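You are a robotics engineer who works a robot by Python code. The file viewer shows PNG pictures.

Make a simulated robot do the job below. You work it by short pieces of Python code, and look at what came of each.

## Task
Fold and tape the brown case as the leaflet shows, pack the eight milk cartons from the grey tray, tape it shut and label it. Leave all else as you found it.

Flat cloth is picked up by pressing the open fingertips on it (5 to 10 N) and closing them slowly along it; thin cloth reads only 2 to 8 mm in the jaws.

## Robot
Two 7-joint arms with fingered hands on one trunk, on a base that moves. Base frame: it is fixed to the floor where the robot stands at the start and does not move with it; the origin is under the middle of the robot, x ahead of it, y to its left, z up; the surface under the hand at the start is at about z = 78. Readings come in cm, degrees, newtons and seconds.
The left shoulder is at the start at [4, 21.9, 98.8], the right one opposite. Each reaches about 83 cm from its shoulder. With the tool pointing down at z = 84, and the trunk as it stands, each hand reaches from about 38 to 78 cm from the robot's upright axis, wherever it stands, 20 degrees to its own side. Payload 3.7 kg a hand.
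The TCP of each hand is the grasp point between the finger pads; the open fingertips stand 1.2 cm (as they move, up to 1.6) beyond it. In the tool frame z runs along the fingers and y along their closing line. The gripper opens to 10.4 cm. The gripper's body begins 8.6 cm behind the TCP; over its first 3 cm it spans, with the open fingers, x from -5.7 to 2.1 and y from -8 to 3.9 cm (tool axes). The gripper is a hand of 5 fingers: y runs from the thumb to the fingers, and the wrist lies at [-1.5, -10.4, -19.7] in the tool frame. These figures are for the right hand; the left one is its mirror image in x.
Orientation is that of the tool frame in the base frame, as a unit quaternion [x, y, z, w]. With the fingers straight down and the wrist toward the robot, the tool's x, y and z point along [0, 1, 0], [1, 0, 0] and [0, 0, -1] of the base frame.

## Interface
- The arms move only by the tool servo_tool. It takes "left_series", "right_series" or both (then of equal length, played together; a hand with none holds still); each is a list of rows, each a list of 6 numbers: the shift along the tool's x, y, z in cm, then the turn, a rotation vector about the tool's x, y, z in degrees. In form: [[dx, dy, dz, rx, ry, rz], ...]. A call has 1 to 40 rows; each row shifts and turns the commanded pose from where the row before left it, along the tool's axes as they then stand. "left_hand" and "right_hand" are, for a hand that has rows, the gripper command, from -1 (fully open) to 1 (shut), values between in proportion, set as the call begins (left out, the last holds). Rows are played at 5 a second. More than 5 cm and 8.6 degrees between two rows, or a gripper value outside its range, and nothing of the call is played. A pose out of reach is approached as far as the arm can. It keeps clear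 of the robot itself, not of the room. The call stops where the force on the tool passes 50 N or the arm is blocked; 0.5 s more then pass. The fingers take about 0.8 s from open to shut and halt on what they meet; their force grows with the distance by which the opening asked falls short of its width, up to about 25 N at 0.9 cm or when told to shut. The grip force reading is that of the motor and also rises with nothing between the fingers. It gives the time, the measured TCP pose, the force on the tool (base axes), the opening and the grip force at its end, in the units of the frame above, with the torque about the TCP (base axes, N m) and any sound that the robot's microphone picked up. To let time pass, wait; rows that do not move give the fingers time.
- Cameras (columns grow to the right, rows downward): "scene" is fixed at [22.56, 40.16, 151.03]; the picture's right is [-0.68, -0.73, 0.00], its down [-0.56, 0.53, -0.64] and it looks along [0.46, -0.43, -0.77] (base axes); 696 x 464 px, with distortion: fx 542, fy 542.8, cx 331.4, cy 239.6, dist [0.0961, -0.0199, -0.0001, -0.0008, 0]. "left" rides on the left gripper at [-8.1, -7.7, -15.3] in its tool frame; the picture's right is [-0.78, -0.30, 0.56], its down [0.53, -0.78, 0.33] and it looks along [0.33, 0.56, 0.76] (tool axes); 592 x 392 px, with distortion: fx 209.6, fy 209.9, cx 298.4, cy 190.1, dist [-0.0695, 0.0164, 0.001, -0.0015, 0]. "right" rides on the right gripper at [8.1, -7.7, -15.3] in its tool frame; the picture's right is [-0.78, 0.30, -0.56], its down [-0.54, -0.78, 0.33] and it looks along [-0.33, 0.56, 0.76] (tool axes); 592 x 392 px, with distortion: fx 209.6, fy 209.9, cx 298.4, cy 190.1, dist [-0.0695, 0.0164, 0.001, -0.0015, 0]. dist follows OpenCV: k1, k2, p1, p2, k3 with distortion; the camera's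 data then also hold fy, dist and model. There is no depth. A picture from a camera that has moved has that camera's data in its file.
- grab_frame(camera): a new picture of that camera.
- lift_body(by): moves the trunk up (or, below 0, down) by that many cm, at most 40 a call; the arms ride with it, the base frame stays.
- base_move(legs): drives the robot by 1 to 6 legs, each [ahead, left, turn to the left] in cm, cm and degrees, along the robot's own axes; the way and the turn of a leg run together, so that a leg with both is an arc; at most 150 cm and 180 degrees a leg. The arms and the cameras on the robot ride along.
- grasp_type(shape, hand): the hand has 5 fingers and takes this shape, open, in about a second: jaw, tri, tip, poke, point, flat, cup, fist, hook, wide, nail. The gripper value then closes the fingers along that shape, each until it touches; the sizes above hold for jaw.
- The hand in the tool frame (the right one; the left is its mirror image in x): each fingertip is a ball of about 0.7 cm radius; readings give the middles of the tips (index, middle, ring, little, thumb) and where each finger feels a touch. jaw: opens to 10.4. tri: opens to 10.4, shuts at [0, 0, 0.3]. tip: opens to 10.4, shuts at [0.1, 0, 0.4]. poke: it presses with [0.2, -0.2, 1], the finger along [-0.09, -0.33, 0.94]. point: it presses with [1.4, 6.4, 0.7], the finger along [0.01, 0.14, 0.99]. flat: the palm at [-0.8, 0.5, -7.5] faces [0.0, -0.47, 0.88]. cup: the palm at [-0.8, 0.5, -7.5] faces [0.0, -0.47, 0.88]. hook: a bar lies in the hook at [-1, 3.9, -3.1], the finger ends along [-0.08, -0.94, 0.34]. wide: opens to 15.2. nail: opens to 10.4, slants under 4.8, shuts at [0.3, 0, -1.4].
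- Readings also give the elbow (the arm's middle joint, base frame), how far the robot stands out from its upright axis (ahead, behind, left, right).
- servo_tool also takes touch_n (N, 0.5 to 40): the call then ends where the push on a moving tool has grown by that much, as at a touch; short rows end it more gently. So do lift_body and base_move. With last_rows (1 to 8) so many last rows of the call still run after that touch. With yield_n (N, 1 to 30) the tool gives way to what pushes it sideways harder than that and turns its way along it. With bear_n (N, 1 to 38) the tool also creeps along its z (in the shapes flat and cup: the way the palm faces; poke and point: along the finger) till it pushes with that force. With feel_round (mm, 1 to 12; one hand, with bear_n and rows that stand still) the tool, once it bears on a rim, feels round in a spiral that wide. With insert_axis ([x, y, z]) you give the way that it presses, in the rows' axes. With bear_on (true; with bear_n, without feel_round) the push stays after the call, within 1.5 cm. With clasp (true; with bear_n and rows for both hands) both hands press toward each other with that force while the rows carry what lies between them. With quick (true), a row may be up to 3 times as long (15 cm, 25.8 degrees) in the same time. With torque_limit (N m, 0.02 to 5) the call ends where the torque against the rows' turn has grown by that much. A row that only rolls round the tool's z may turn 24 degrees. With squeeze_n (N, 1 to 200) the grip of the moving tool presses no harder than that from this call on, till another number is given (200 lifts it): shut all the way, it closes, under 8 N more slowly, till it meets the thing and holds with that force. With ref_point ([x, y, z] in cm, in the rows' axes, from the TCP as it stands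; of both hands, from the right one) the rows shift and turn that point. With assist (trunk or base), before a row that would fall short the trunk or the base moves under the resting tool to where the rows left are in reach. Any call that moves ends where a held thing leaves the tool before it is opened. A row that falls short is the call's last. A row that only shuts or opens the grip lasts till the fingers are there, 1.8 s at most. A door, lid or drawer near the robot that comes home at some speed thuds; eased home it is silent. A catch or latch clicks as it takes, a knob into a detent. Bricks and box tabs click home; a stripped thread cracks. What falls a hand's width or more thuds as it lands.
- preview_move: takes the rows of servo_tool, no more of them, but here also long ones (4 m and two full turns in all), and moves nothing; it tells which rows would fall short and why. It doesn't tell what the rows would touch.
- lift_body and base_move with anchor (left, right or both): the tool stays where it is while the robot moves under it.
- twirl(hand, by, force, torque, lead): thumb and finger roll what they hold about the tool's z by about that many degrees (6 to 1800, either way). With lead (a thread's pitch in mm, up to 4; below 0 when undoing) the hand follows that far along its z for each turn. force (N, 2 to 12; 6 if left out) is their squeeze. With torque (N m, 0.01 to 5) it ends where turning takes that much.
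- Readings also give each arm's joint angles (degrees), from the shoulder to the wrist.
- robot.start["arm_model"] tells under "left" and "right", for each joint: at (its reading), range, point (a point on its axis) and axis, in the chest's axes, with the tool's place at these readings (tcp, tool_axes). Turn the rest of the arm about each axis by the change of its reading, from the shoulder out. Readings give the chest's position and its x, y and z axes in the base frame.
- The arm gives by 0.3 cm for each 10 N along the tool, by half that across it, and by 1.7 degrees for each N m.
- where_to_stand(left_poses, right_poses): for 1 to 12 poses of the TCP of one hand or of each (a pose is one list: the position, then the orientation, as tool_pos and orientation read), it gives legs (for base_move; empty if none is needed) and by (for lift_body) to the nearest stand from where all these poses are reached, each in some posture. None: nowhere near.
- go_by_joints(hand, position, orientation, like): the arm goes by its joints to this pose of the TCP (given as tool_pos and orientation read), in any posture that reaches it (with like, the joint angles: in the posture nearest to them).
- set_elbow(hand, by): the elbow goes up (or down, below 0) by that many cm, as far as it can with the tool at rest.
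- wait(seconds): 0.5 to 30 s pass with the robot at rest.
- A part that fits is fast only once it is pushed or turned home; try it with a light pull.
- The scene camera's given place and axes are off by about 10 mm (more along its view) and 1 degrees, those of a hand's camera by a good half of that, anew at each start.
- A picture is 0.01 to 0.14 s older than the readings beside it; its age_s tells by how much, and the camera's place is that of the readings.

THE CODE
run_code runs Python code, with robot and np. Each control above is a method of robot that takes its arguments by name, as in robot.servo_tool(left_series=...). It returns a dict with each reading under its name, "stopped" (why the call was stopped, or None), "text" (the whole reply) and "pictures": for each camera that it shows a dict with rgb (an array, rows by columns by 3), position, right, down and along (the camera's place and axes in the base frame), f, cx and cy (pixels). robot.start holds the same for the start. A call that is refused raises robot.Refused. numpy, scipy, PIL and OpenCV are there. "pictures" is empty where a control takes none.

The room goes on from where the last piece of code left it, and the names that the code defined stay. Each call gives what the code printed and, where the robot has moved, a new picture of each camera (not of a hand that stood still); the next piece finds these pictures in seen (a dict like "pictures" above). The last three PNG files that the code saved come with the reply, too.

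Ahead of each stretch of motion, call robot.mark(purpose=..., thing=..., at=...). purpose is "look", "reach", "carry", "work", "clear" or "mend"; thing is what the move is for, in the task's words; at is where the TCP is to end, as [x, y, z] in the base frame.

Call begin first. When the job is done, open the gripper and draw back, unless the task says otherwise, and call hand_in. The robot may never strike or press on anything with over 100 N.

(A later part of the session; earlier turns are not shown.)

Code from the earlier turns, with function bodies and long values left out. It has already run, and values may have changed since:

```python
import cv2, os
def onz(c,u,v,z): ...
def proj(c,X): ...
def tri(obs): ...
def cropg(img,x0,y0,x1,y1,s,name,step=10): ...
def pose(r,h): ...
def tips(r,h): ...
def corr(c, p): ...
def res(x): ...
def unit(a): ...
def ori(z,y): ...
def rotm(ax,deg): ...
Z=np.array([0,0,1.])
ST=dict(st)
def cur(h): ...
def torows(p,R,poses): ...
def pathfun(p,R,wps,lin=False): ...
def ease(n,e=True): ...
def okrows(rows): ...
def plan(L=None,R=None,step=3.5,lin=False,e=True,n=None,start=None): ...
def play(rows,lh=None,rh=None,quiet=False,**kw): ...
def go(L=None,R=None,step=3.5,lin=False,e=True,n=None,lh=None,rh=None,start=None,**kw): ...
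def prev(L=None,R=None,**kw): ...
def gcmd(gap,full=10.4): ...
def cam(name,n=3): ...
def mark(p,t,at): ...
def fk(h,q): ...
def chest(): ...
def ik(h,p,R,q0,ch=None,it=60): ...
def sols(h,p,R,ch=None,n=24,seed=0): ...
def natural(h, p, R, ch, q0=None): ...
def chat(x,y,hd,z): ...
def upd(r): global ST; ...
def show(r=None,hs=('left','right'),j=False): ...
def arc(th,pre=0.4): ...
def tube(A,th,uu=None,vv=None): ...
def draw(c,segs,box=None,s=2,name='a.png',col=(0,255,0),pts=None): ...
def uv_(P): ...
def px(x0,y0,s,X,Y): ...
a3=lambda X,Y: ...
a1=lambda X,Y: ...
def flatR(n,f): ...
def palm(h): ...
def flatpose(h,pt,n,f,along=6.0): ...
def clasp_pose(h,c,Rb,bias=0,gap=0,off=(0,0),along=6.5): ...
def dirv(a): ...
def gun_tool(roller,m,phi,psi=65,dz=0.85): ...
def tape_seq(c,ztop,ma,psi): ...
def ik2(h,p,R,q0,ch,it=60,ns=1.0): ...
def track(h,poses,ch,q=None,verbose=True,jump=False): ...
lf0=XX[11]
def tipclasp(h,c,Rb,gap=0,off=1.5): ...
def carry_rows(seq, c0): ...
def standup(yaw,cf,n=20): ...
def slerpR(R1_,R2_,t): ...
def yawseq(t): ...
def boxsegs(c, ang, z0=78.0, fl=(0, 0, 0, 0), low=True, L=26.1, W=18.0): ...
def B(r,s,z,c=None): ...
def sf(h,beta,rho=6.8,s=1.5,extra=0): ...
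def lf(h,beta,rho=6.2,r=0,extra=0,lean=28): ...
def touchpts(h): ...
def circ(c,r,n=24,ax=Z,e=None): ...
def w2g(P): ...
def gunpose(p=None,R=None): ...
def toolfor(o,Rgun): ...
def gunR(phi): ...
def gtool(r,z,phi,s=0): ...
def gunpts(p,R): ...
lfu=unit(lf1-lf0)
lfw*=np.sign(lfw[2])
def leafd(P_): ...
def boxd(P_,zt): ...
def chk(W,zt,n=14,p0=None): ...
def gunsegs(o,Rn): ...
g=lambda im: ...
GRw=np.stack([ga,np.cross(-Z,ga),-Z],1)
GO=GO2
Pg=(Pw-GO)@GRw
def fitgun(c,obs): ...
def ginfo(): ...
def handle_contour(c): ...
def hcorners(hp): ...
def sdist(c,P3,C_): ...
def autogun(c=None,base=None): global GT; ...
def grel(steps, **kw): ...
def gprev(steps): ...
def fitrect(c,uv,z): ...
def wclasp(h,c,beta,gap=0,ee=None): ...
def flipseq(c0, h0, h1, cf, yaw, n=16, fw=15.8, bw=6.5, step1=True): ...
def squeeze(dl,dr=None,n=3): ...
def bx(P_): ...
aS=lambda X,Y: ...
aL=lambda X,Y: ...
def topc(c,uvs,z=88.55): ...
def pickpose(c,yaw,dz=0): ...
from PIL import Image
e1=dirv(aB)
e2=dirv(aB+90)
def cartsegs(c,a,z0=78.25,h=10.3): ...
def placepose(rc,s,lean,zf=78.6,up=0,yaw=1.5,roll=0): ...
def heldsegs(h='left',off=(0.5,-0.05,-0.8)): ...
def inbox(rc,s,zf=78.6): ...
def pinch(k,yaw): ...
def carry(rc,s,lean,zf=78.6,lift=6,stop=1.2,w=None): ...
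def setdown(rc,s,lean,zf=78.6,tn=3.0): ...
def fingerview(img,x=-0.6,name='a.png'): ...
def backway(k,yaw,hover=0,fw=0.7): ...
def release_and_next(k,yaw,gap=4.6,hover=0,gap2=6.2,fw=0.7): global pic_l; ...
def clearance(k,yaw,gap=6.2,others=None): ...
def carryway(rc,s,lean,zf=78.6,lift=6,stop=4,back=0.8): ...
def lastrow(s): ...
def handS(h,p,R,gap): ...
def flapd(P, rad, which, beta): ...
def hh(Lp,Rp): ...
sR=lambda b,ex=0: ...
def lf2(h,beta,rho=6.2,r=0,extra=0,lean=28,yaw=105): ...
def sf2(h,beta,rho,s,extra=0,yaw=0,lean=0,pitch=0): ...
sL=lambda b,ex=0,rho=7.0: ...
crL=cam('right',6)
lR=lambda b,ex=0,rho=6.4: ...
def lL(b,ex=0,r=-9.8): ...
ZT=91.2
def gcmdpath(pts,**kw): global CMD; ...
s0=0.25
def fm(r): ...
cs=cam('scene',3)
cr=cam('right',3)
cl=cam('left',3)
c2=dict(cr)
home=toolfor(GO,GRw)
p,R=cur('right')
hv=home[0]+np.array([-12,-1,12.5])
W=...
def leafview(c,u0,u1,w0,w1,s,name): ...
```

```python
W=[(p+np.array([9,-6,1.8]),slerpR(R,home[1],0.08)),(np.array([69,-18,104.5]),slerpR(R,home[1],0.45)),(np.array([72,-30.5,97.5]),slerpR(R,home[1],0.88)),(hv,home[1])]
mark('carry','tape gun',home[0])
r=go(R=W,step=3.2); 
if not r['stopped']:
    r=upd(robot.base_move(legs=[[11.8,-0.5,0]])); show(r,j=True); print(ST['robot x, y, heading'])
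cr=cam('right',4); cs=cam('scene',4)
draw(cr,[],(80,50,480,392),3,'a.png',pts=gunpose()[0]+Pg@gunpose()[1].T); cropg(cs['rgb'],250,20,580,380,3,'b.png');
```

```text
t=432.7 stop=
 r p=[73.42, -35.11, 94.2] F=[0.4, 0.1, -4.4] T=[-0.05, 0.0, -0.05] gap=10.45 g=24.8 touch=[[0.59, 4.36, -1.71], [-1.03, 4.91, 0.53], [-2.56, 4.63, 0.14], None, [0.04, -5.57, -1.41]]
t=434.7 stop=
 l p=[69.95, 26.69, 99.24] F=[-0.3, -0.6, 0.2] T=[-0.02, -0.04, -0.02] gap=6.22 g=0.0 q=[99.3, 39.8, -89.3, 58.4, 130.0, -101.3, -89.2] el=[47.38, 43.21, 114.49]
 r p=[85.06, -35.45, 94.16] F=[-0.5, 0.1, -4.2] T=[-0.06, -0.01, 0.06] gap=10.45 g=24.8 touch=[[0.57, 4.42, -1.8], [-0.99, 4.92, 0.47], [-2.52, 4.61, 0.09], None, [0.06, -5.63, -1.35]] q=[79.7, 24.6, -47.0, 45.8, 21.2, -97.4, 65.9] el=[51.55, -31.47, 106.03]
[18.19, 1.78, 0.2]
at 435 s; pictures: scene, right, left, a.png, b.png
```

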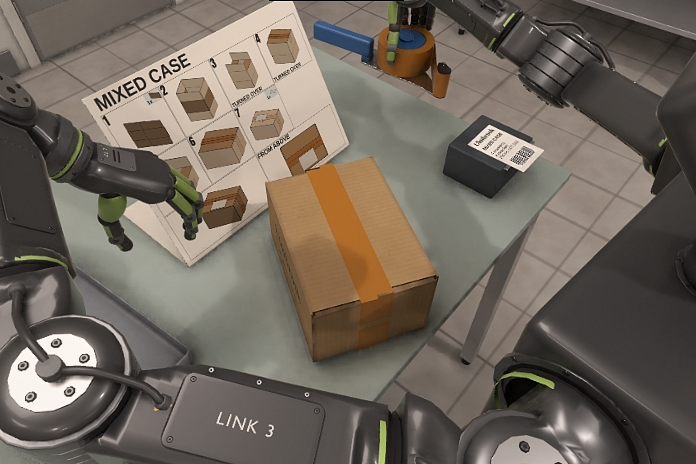

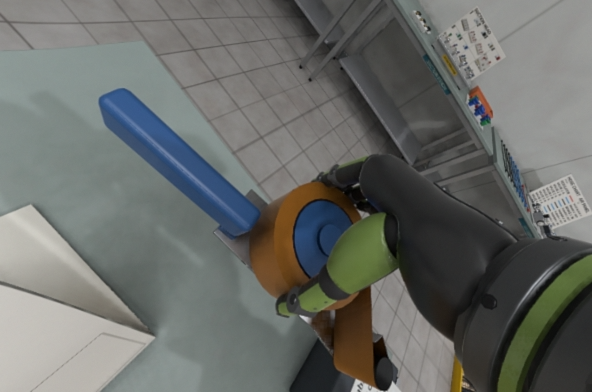

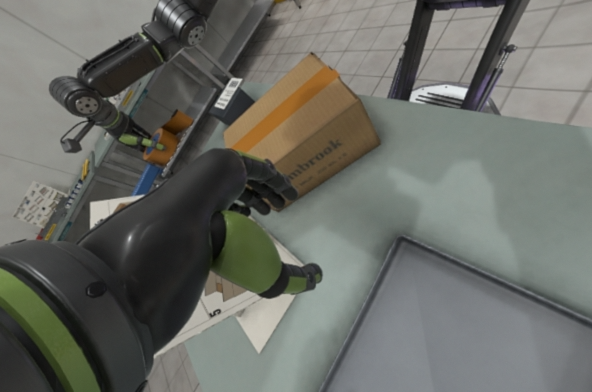

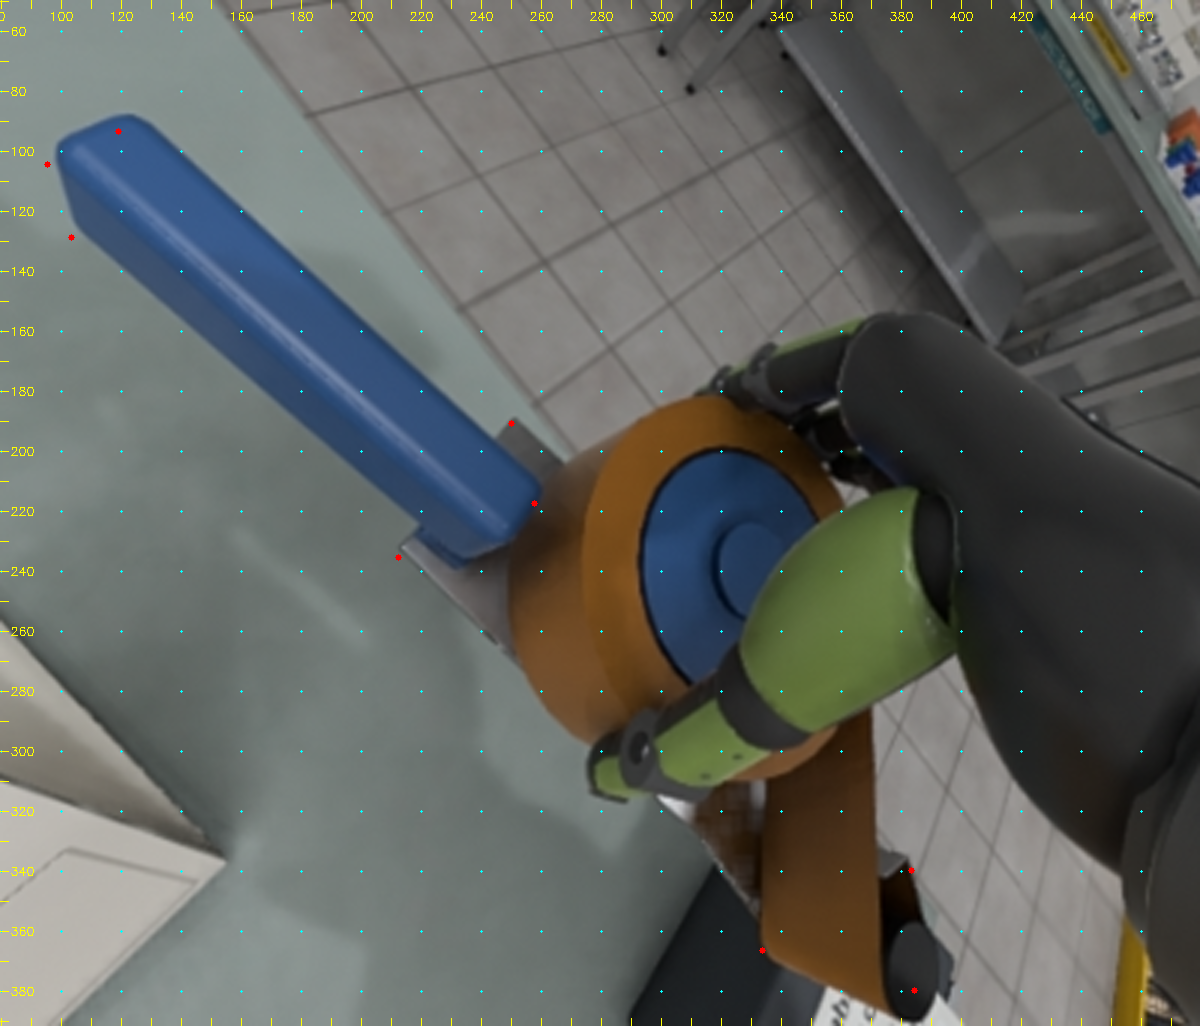

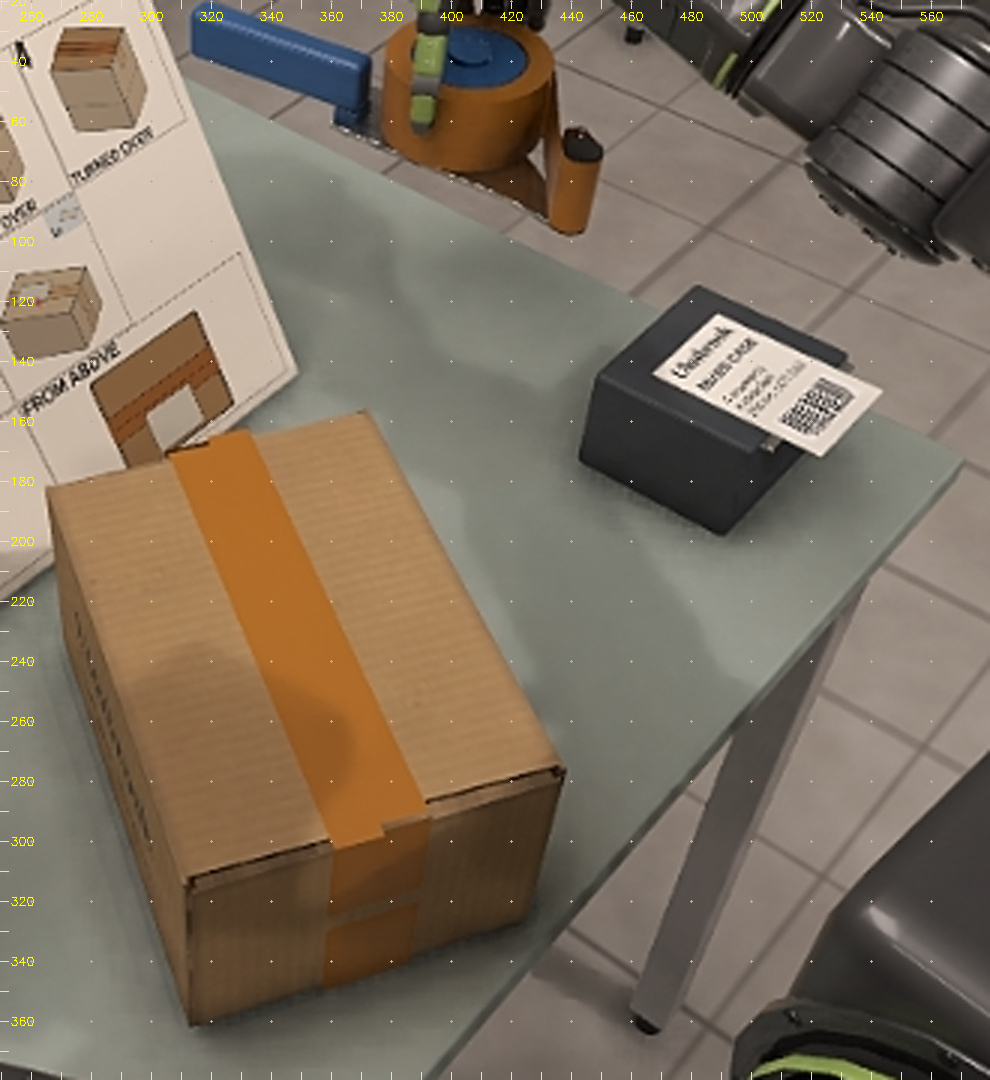

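```python
GT=fitgun(cr,{0:(98.5,100),1:(123,87.5),2:(105.5,125),3:(260,212),4:(213,232),5:(251,189),6:(382,336),7:(384,374),8:(334,363)})
home=toolfor(GO,GRw); print(home[0])
r=go(R=[(home[0]+4*Z,home[1]),(home[0]+1.2*Z,home[1])],step=2.8,quiet=True)
r=go(R=[(home[0]-0.9*Z,home[1])],step=0.45,e=False,touch_n=5.5)
r=upd(robot.wait(seconds=0.5)); print(r['right_mean force'], gunpose()[0])
cs=cam('scene',4); draw(cs,gunsegs(GO,GRw),(300,50,480,180),6,'a.png');
```

```text
fit [-0.44 -0.1   1.21 -1.64  1.34 -0.86] 1.9
[ 84.97959818 -33.99799939  81.67537951]
t=437.9 stop=stopped in row 6 (right hand): the force on the tool changed by as much as was asked; the commanded pose now l
 r p=[84.99, -34.09, 81.8] F=[1.1, 0.0, -2.1] T=[0.03, 0.04, -0.07] gap=10.45 g=25.0 touch=[[0.57, 4.48, -1.7], [-0.96, 4.92, 0.52], [-2.68, 4.6, 0.23], None, [0.09, -5.61, -1.53]]
[0.8, -0.6, -1.61] [ 72.18122233 -31.3324849   81.38003042]
at 438 s; pictures: scene, right, a.png
```

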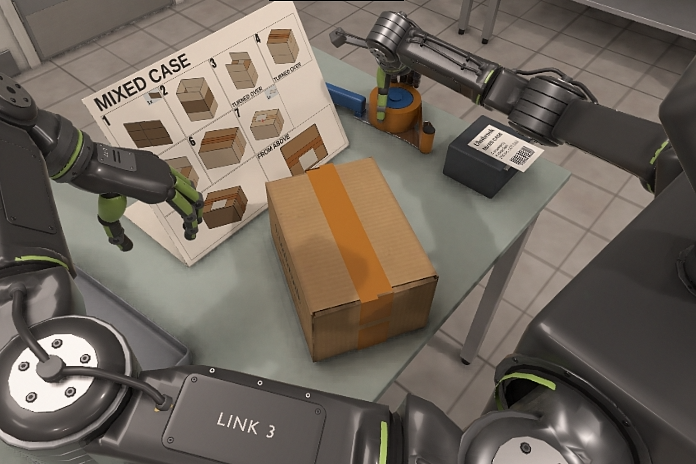

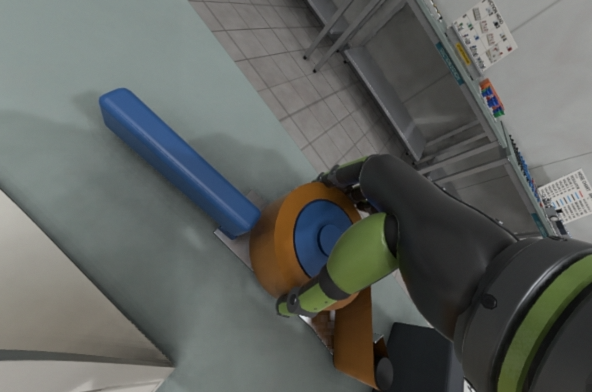

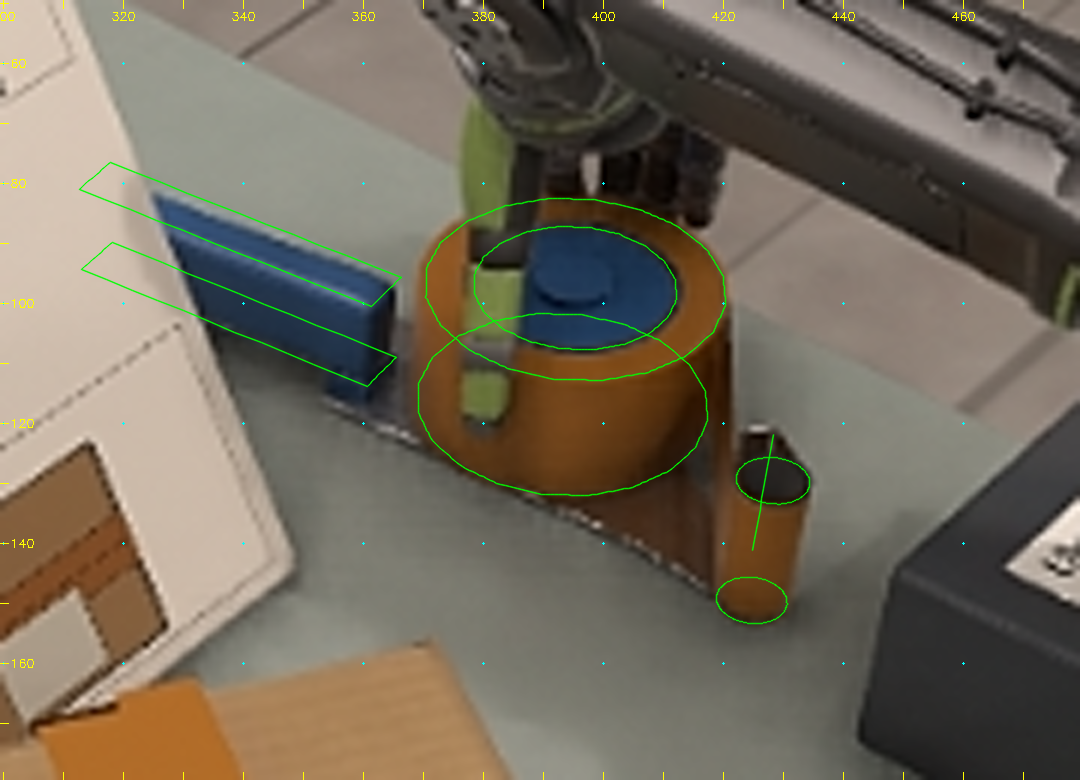

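```python
cs=cam('scene',8); cl=cam('left',8)
cropg(cs['rgb'],430,100,590,220,8,'a.png'); cropg(g(cl['rgb']),195,65,265,130,14,'b.png'); cropg(g(crL['rgb']),320,290,440,392,9,'c.png')
LP=[(467,144.3),(489,124),(544,150),(523,172)]
for z_ in(84.8,85.3,85.8):
    T=np.array([onz(cs,*u_,z_) for u_ in LP]); print(z_,T[:,:2].round(2).tolist(),[round(float(np.linalg.norm(T[i]-T[(i+1)%4])),2) for i in range(4)])
print(onz(cs,570,174,78),onz(cs,540,213,78),onz(cs,490.5,197.5,78),onz(cs,443,173,78))
```

```text
84.8 [[63.45, -31.98], [64.34, -39.8], [52.8, -40.92], [51.94, -33.22]] [7.86, 11.59, 7.75, 11.58]
85.3 [[63.15, -31.44], [64.02, -39.2], [52.57, -40.32], [51.72, -32.67]] [7.81, 11.5, 7.69, 11.5]
85.8 [[62.84, -30.9], [63.71, -38.6], [52.35, -39.71], [51.49, -32.13]] [7.75, 11.42, 7.63, 11.41]
[ 48.49089466 -46.73008343  78.        ] [ 46.45063955 -33.75325576  78.        ] [ 54.96378135 -30.42121267  78.        ] [ 65.40104635 -29.08143422  78.        ]
at 438 s; pictures: a.png, b.png, c.png
```

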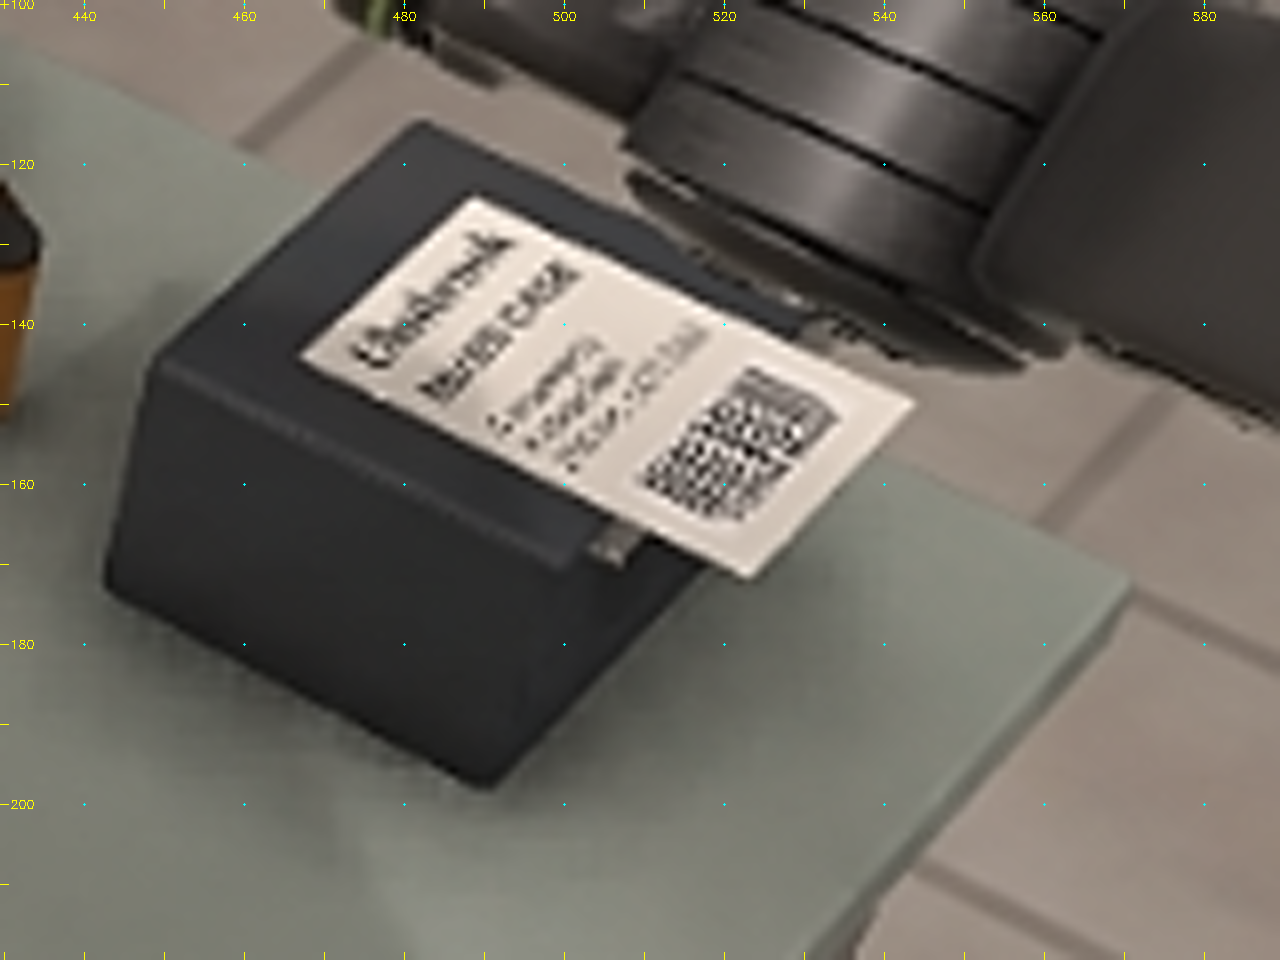

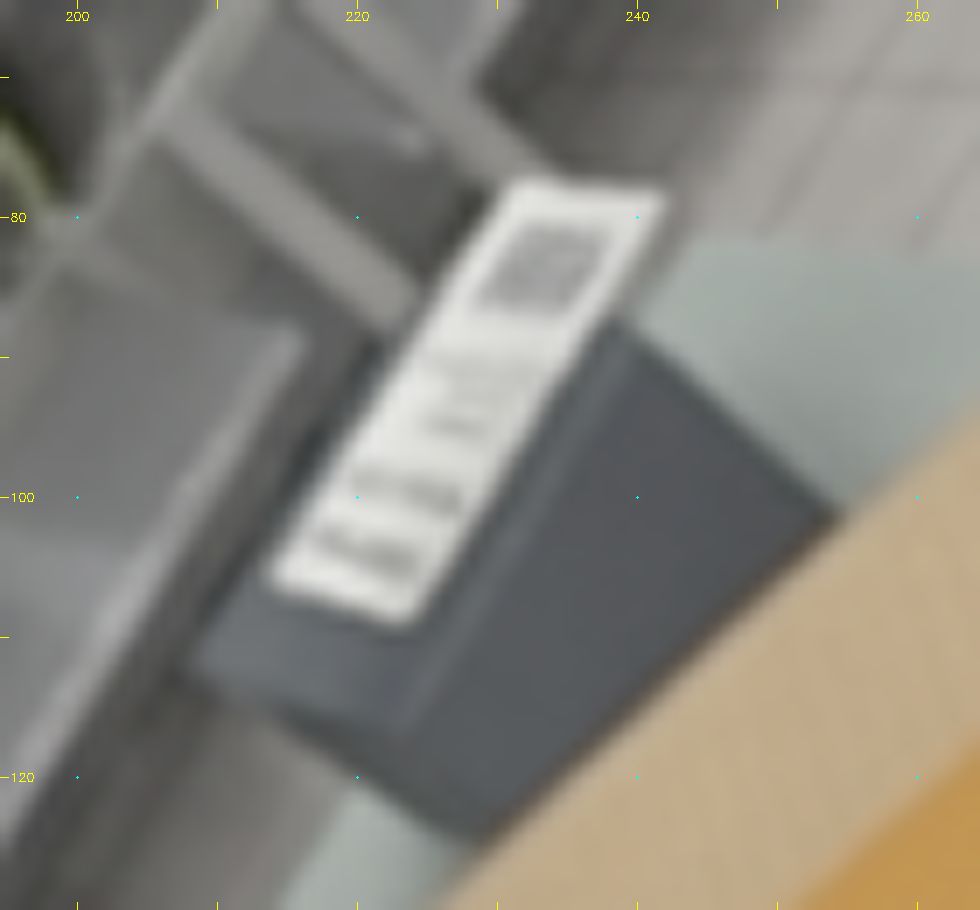

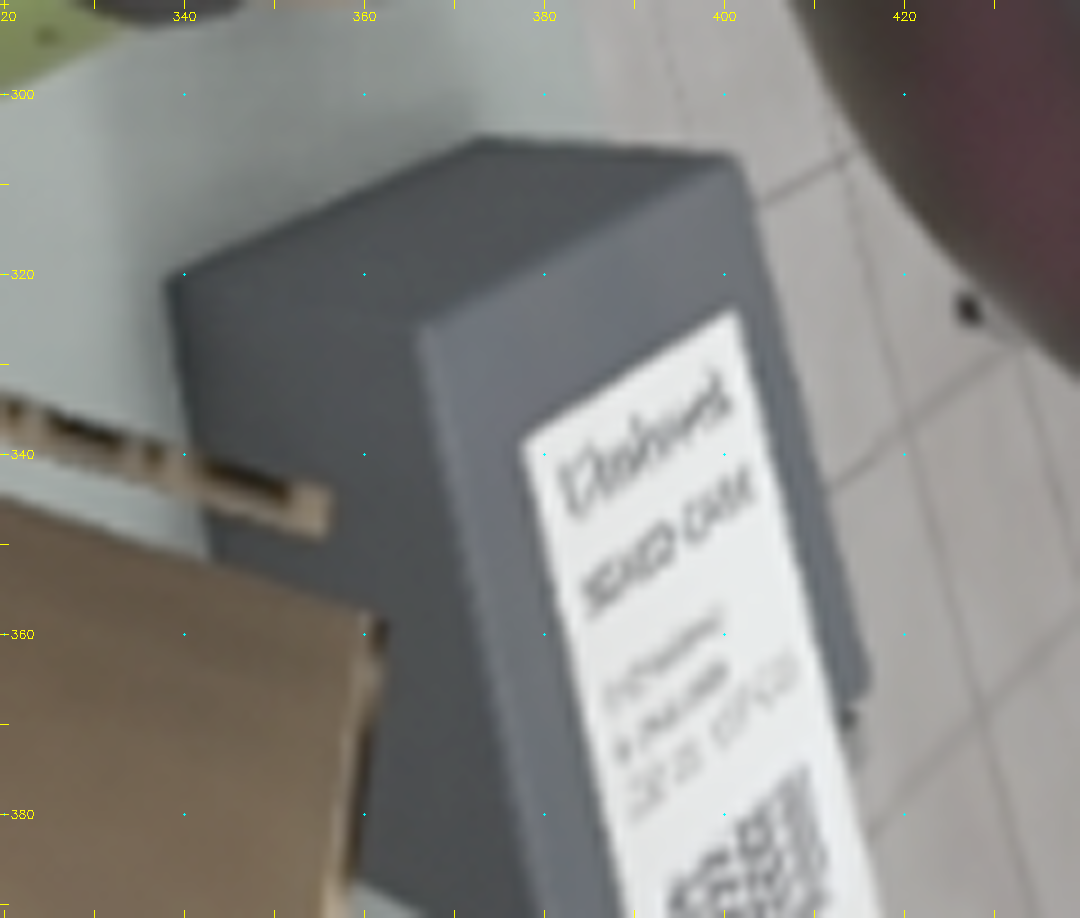

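```python
print(tri([(cs,467,144.3),(crL,377.3,338.5),(cl,223.7,109.5)]),tri([(cs,489,124),(crL,401.3,323.5),(cl,213.5,106)]))
print(tri([(cs,544,150),(cl,231,77.2)]),tri([(cs,523,172),(cl,242.3,78)]))
print('block top corner',tri([(cs,449,144.5),(crL,366,325.5)]), 'bar',onz(cs,507.5,170,85.0))
ZLB=85.3
LC=np.array([onz(cs,*u_,ZLB) for u_ in LP]); lend=(LC[2]+LC[3])/2; lax=unit((LC[0]+LC[1])/2-lend); print(lend,np.degrees(np.arctan2(lax[1],lax[0])))
Rp=ori(lax,Z); pp=lend+0.8*lax+0.5*Rp[:,0]
def laypose(tilt,up=0,off=(-0.5,10.7)):
    # label's far edge on the top at r=+5.75,s=-4.7
    R=rotm(e2,tilt)@ori(e1,Z); return B(5.75,-4.7,ZT+0.05+up)-R@np.array([off[0],0,off[1]]),R
p,R=cur('right')
W1=[(p+9*Z,R),(np.array([72,-35,97.]),slerpR(R,Rp,0.3))]
qs=track('right',W1,chest())
ch=chat(6.5,2,0,110.3)
W2=[(np.array([60.3,-35,97.]),W1[1][1]),(np.array([50,-36,93.]),slerpR(R,Rp,0.7)),(pp-5*lax+1*Z,Rp),(pp,Rp)]
qs=track('right',W2,ch,q=qs[-1])
W3=[(pp-4*lax+4*Z,Rp),(np.array([50,-20,98.]),slerpR(Rp,laypose(21)[1],0.5)),laypose(21,3),laypose(21)]
track('right',W3,ch,q=qs[-1])
for t_ in(18,21,24):
    S_=handS('right',*laypose(t_),0); d=S_[0]-B(0,0,0); q_=np.stack([np.abs(d@e1)-13.2,np.abs(d@e2)-9.25,d[:,2]-ZT],1)
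    D=np.linalg.norm(np.clip(q_,0,None),axis=1)+np.minimum(q_.max(1),0)-S_[1]; print(t_,bx(laypose(t_)[0]),D[[0,1,2,3,22,24,25,26,27]].round(1))
```

```text
(array([ 62.92874795, -30.91369969,  85.6439289 ]), [np.float64(0.11445818614671308), np.float64(0.1468465794411806), np.float64(0.11272832370278921)]) (array([ 63.79496501, -38.61511923,  85.78560162]), [np.float64(0.07064043487765509), np.float64(0.12070654211539789), np.float64(0.14080001568135248)])
(array([ 52.35512723, -39.60288922,  85.99705725]), [np.float64(0.10682767151657596), np.float64(0.10682767151656762)]) (array([ 51.47817177, -32.05164461,  85.90251588]), [np.float64(0.03290560491076405), np.float64(0.03290560491078759)])
block top corner (array([ 65.26840794, -28.70750328,  85.40213379]), [np.float64(0.10618358229263597), np.float64(0.1061835822926299)]) bar [ 54.01253154 -31.45516354  85.        ]
[ 52.14511575 -36.4948799   85.3       ] 5.855249764170529
r [ 85. -34.  91.] [ 76.  23. -48.  46.  20. -96.  69.] 0.0 el [ 52. -31. 104.] wr [ 80. -26. 111.]
r [ 72. -35.  97.] [ 55.  59. -47. 119.  17. -99.  86.] 0.0 el [ 38. -46. 101.] wr [ 56. -26. 110.]
r [ 60. -35.  97.] [ 56.  59. -49. 118.  17. -98.  87.] 0.0 el [ 26. -46. 102.] wr [ 45. -26. 110.]
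r [ 50. -36.  93.] [ 14.  87. -59. 133. -55. -78. 135.] 0.0 el [ 12. -52. 107.] wr [ 28. -32.  92.]
r [ 48. -36.  86.] [   6.   71.  -62.   96. -104.  -89.  161.] 0.0 el [ 12. -49.  99.] wr [ 28. -40.  76.]
r [ 53. -36.  85.] [  12.   64.  -60.   88. -105.  -82.  163.] 0.0 el [ 14. -48.  96.] wr [ 33. -39.  75.]
r [ 49. -36.  89.] [   4.   74.  -58.  101. -102.  -86.  159.] 0.0 el [ 12. -50. 100.] wr [ 29. -40.  79.]
r [ 50. -20.  98.] [  9.  51. -50. 136. -78. -73.  93.] 0.0 el [ 15. -44.  89.] wr [ 29. -18.  91.]
r [55.  1. 98.] [ 23.  -6. -59. 106. -86. -84.  59.] 0.0 el [ 23. -15.  82.] wr [34.  9. 95.]
r [55.  1. 95.] [ 21.  -5. -60. 102. -88. -84.  65.] 0.0 el [ 22. -16.  81.] wr [34.  9. 92.]
18 [-4.43 -4.2  94.56] [1.9 1.  0.4 0.3 2.9 3.  6.  9.  6. ]
21 [-4.24 -4.2  95.08] [2.4 1.7 1.2 1.2 3.9 3.5 6.2 9.  6.2]
24 [-4.02 -4.2  95.6 ] [2.9 2.3 2.1 2.1 4.9 4.1 6.6 9.2 6.5]
at 438 s; pictures: none, as the robot has not moved
```

```python
p,R=cur('right')
mark('clear','tape gun',p+11*Z)
r=upd(robot.servo_tool(right_series=[[0]*6]*4,right_hand=-1)); print(r['right_finger_gap'])
r=go(R=[(p+5*Z,R),(p+11*Z+np.array([-1.5,0,0]),R)],step=3.0)
r=upd(robot.grasp_type(shape='jaw',hand='right'))
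ZLB=85.85
LC=np.array([onz(cs,*u_,ZLB) for u_ in LP]); lend=(LC[2]+LC[3])/2; lax=unit((LC[0]+LC[1])/2-lend)
Rp=ori(lax,Z); pp=lend+0.8*lax+0.5*Rp[:,0]
mark('reach','label',pp)
r=upd(robot.base_move(legs=[[-11.7,0,0]])); show(r,j=True); print(ST['robot x, y, heading'])
p,R=cur('right')
W2=[(np.array([60,-35,96.]),slerpR(R,Rp,0.3)),(np.array([50,-36,93.]),slerpR(R,Rp,0.7)),(pp-5.5*lax+0.5*Z,Rp)]
prev(R=W2+[(pp,Rp)]); track('right',W2+[(pp,Rp)],chest())
cs=cam('scene',4); draw(cs,gunsegs(GO,GRw),(300,50,480,180),6,'a.png');
```

```text
15.18
t=441.9 stop=
 r p=[83.42, -34.02, 92.82] F=[0.1, -0.2, -0.3] T=[0.02, 0.0, -0.02] gap=15.18 g=0.1
t=444.6 stop=
 l p=[58.25, 26.8, 99.11] F=[0.1, -0.4, 0.5] T=[-0.01, -0.03, -0.02] gap=6.22 g=0.0 q=[99.3, 39.6, -89.3, 57.9, 129.9, -101.4, -89.4] el=[35.62, 42.49, 114.41]
 r p=[71.91, -34.05, 92.78] F=[0.6, 0.8, -0.7] T=[0.0, 0.04, -0.02] gap=9.92 g=0.1 q=[74.3, 25.5, -44.5, 55.0, 17.8, -102.1, 68.7] el=[39.06, -31.9, 103.79]
[6.92, 2.23, 0.1]
every row is in reach
right fingertips at the last pose, as now bent (base frame): [[52.8, -34.7, 91.7], [53.1, -36.4, 91.7], [52.8, -38.0, 91.7], [51.0, -39.8, 91.6], [52.8, -35.3, 79.8]]
r [ 60. -35.  96.] [ 50.  58. -43. 119.  14. -99.  85.] 0.0 el [ 26. -46. 100.] wr [ 44. -26. 109.]
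r [ 50. -36.  93.] [  6.  88. -51. 134. -55. -78. 135.] 0.0 el [ 12. -52. 107.] wr [ 28. -32.  92.]
r [ 47. -36.  86.] [  -1.   71.  -56.   99. -106.  -89.  160.] 0.0 el [ 12. -49.  98.] wr [ 28. -39.  76.]
r [ 53. -35.  86.] [   8.   65.  -55.   92. -106.  -81.  162.] 0.0 el [ 14. -48.  95.] wr [ 33. -39.  75.]
at 445 s; pictures: scene, right, left, a.png
```

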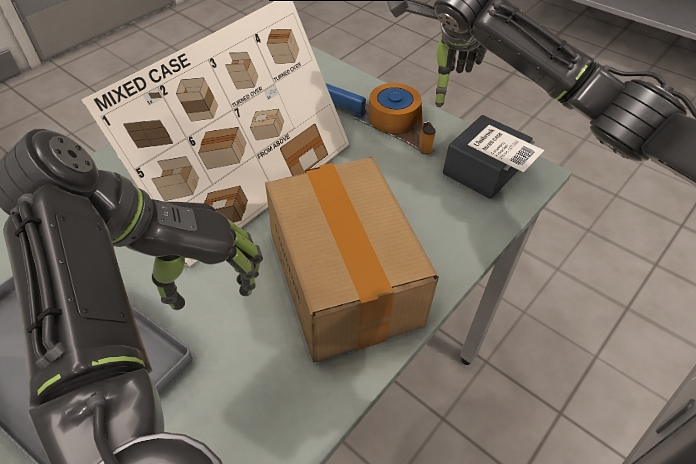

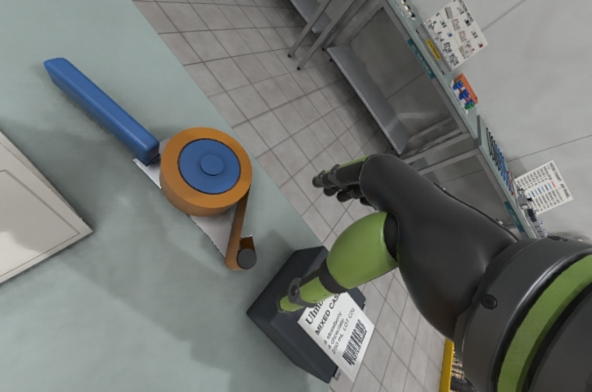

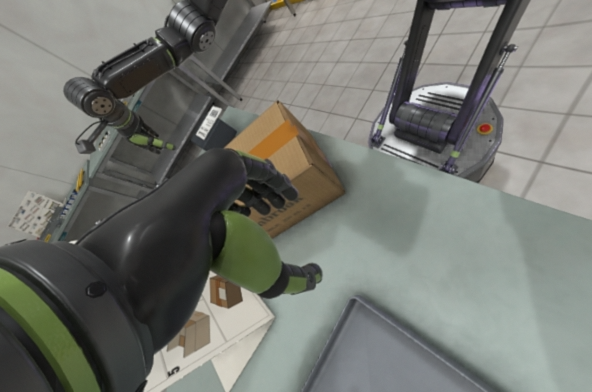

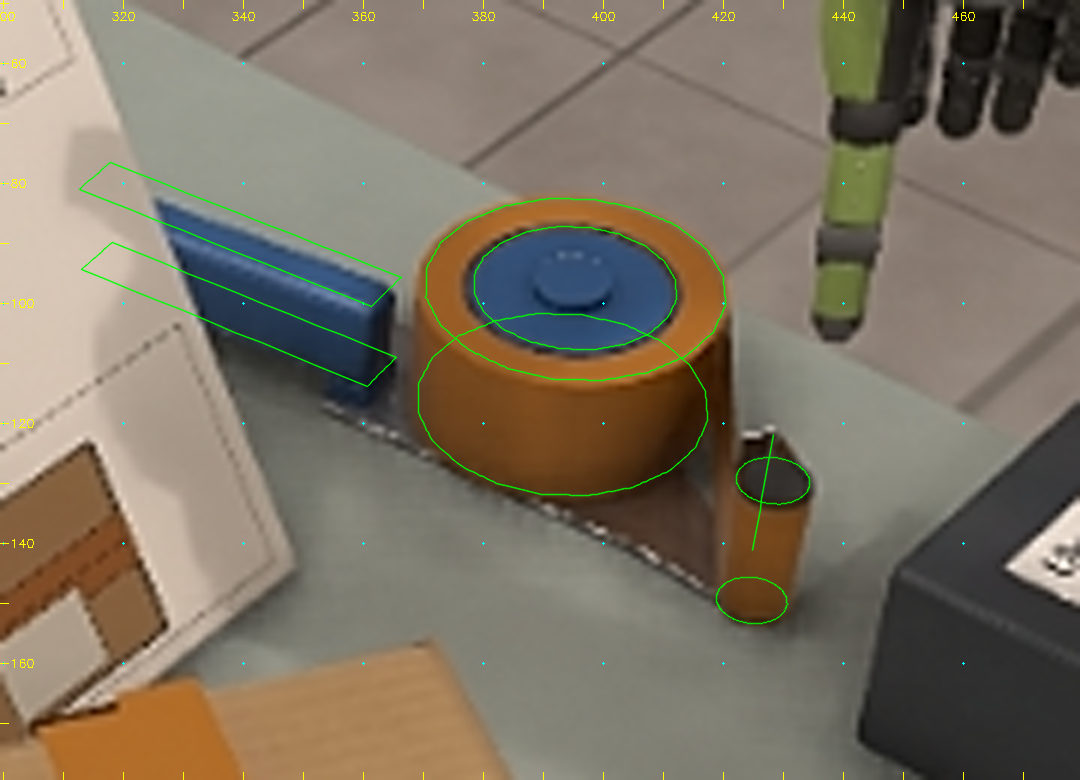

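```python
cr=cam('right',6); cropg(cr['rgb'],290,270,400,392,8,'a.png')
def blockd(S_):
    d=S_[0]-lend; a=d@lax; b=d@np.cross(Z,lax)
    q1=np.stack([np.abs(a-7)-7.2,np.abs(b)-6,S_[0][:,2]-86],1); D1=np.linalg.norm(np.clip(q1,0,None),axis=1)-S_[1]
    q2=np.stack([46.6-0.16*(S_[0][:,1]+35)-S_[0][:,0],-46.7-S_[0][:,1],S_[0][:,2]-78],1); D2=np.linalg.norm(np.clip(q2,0,None),axis=1)-S_[1]
    return D1.min().round(1),D2.min().round(1)
f,_=pathfun(p,R,W2)
for t in np.linspace(0,1,14): print(f(t)[0].round(1),blockd(handS('right',*f(t),3)))
print(blockd(handS('right',pp,Rp,3)))
```

```text
[ 71.9 -34.   92.8] (np.float64(7.2), np.float64(13.6))
[ 68.5 -34.3  94.1] (np.float64(7.1), np.float64(14.9))
[ 65.2 -34.6  95.1] (np.float64(7.7), np.float64(15.7))
[ 62.3 -34.8  95.8] (np.float64(8.1), np.float64(16.1))
[ 59.8 -35.   96. ] (np.float64(8.1), np.float64(16.1))
[ 57.4 -35.3  95.8] (np.float64(7.7), np.float64(15.7))
[ 55.2 -35.5  95.4] (np.float64(7.1), np.float64(15.1))
[ 53.1 -35.8  94.7] (np.float64(6.2), np.float64(14.2))
[ 51.4 -35.9  93.9] (np.float64(5.4), np.float64(13.3))
[ 50.1 -36.   93.1] (np.float64(4.8), np.float64(12.0))
[ 49.1 -36.   92. ] (np.float64(4.1), np.float64(10.6))
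[ 48.2 -36.   90.4] (np.float64(3.5), np.float64(8.7))
[ 47.6 -35.9  88.5] (np.float64(3.4), np.float64(6.6))
[ 47.2 -35.8  86.4] (np.float64(3.5), np.float64(4.3))
(np.float64(-0.8), np.float64(2.5))
at 445 s; pictures: a.png
```

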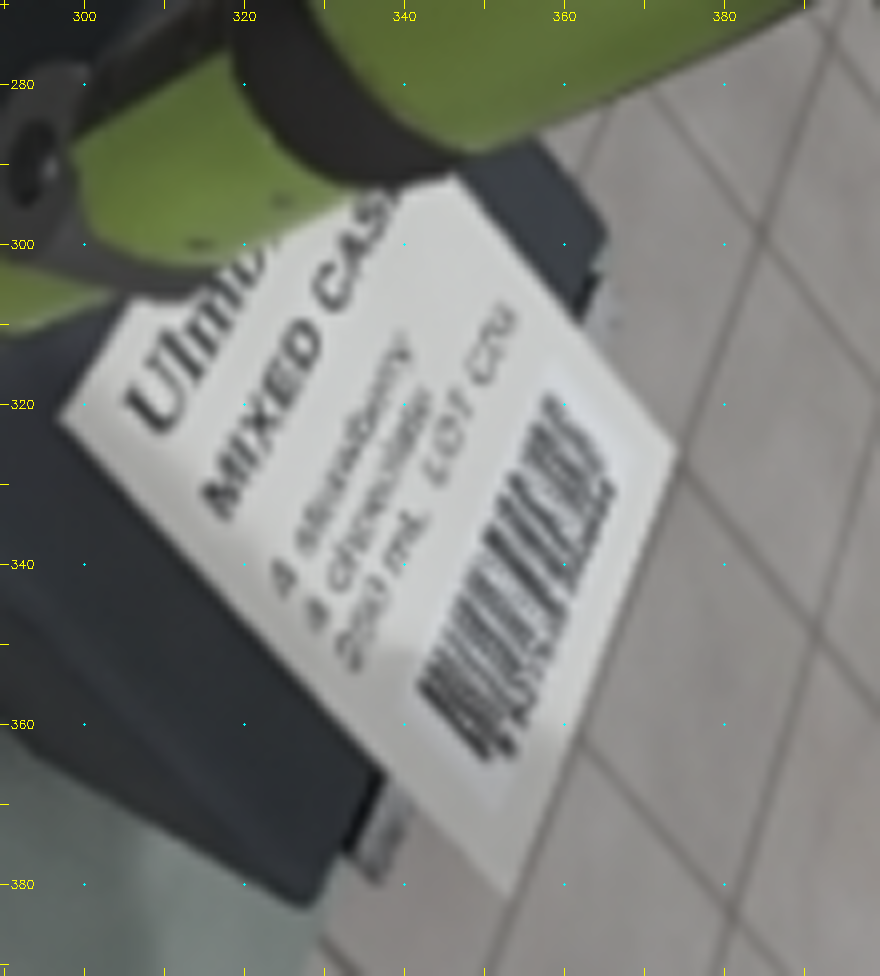

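```python
print(tri([(cs,523,172),(cr,352.8,381.7)]),tri([(cs,544,150),(cr,374.5,326)]),tri([(cs,467,144.3),(cr,296.5,321.7)]))
r=go(R=W2,step=3.8,rh=gcmd(3.0)); show(j=True,hs=['right']); print(ST['right_fingertips'])
cr=cam('right',6); cs=cam('scene',4); c2=dict(cr); c2['rgb']=g(cr['rgb'])
draw(c2,[(LC[i],LC[(i+1)%4]) for i in range(4)],(180,100,420,320),5,'a.png');
```

```text
(array([ 51.61412518, -32.37053789,  85.53150499]), [np.float64(0.03516147762390218), np.float64(0.035161477623883115)]) (array([ 52.42204015, -39.8725696 ,  85.62607897]), [np.float64(0.031099565206052223), np.float64(0.031099565206072037)]) (array([ 62.98603122, -31.04580123,  85.57579691]), [np.float64(0.07706284750775962), np.float64(0.07706284750774181)])
t=449.0 stop=
 r p=[46.96, -35.83, 86.23] F=[0.2, -0.6, -1.1] T=[0.0, 0.0, 0.03] gap=3.02 g=0.0
t=449.0 stop=
 r p=[46.96, -35.83, 86.23] F=[0.2, -0.6, -1.1] T=[0.0, 0.0, 0.03] gap=3.02 g=0.0 q=[1.5, 71.7, -59.2, 98.6, -104.9, -90.0, 159.5] el=[11.58, -49.47, 98.88]
[[0.59, 2.2, 0.43], [-1.13, 2.22, 0.39], [-2.71, 2.29, 0.03], [-4.29, 2.44, -1.19], [0.04, -2.32, 0.33]]
at 449 s; pictures: scene, right, a.png
```

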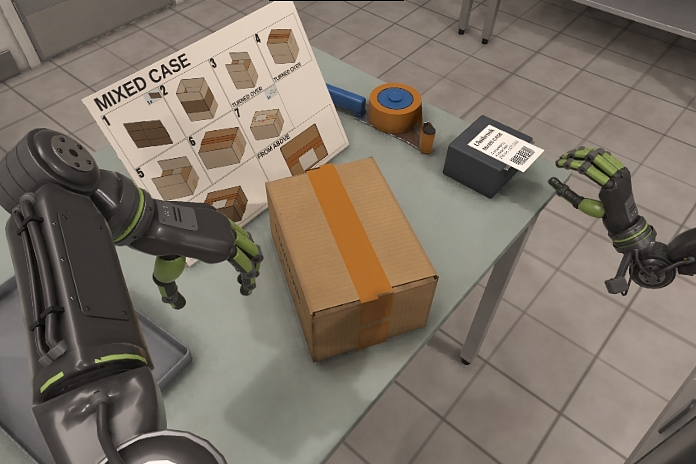

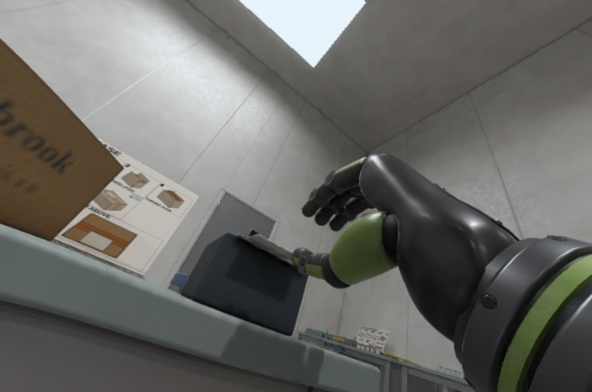

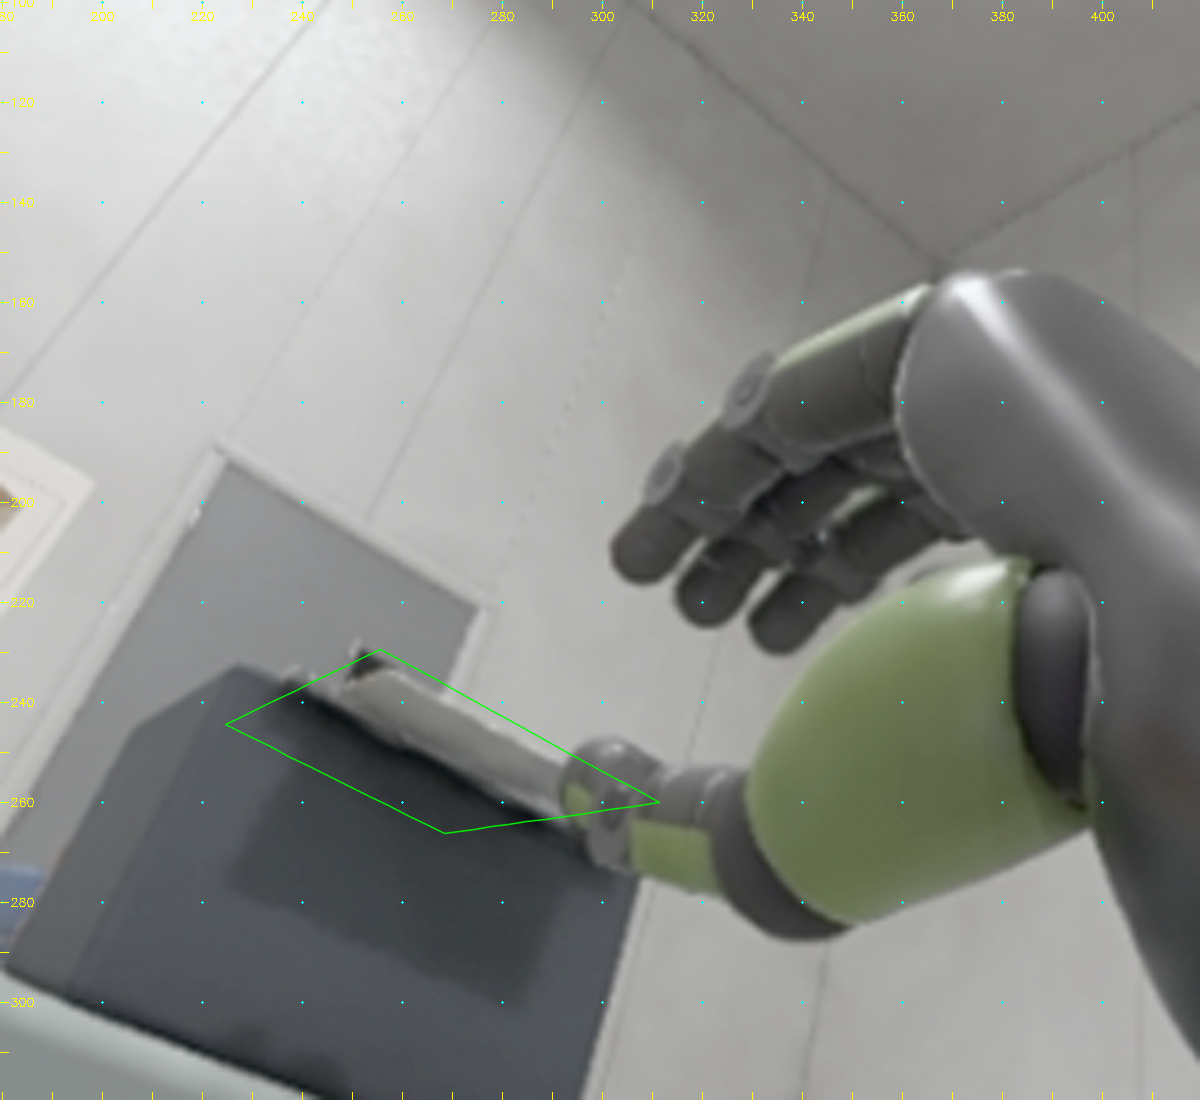

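```python
segs=[]
for z_ in(85.3,85.6):
    T=np.array([onz(cs,*u_,z_) for u_ in LP]); segs+=[(T[2],T[3]),(T[3],T[3]+3*lax)]
draw(cr,segs,(225,215,315,275),14,'a.png'); cropg(cr['rgb'],225,215,315,275,14,'b.png');
```

```text
at 449 s; pictures: a.png, b.png
```

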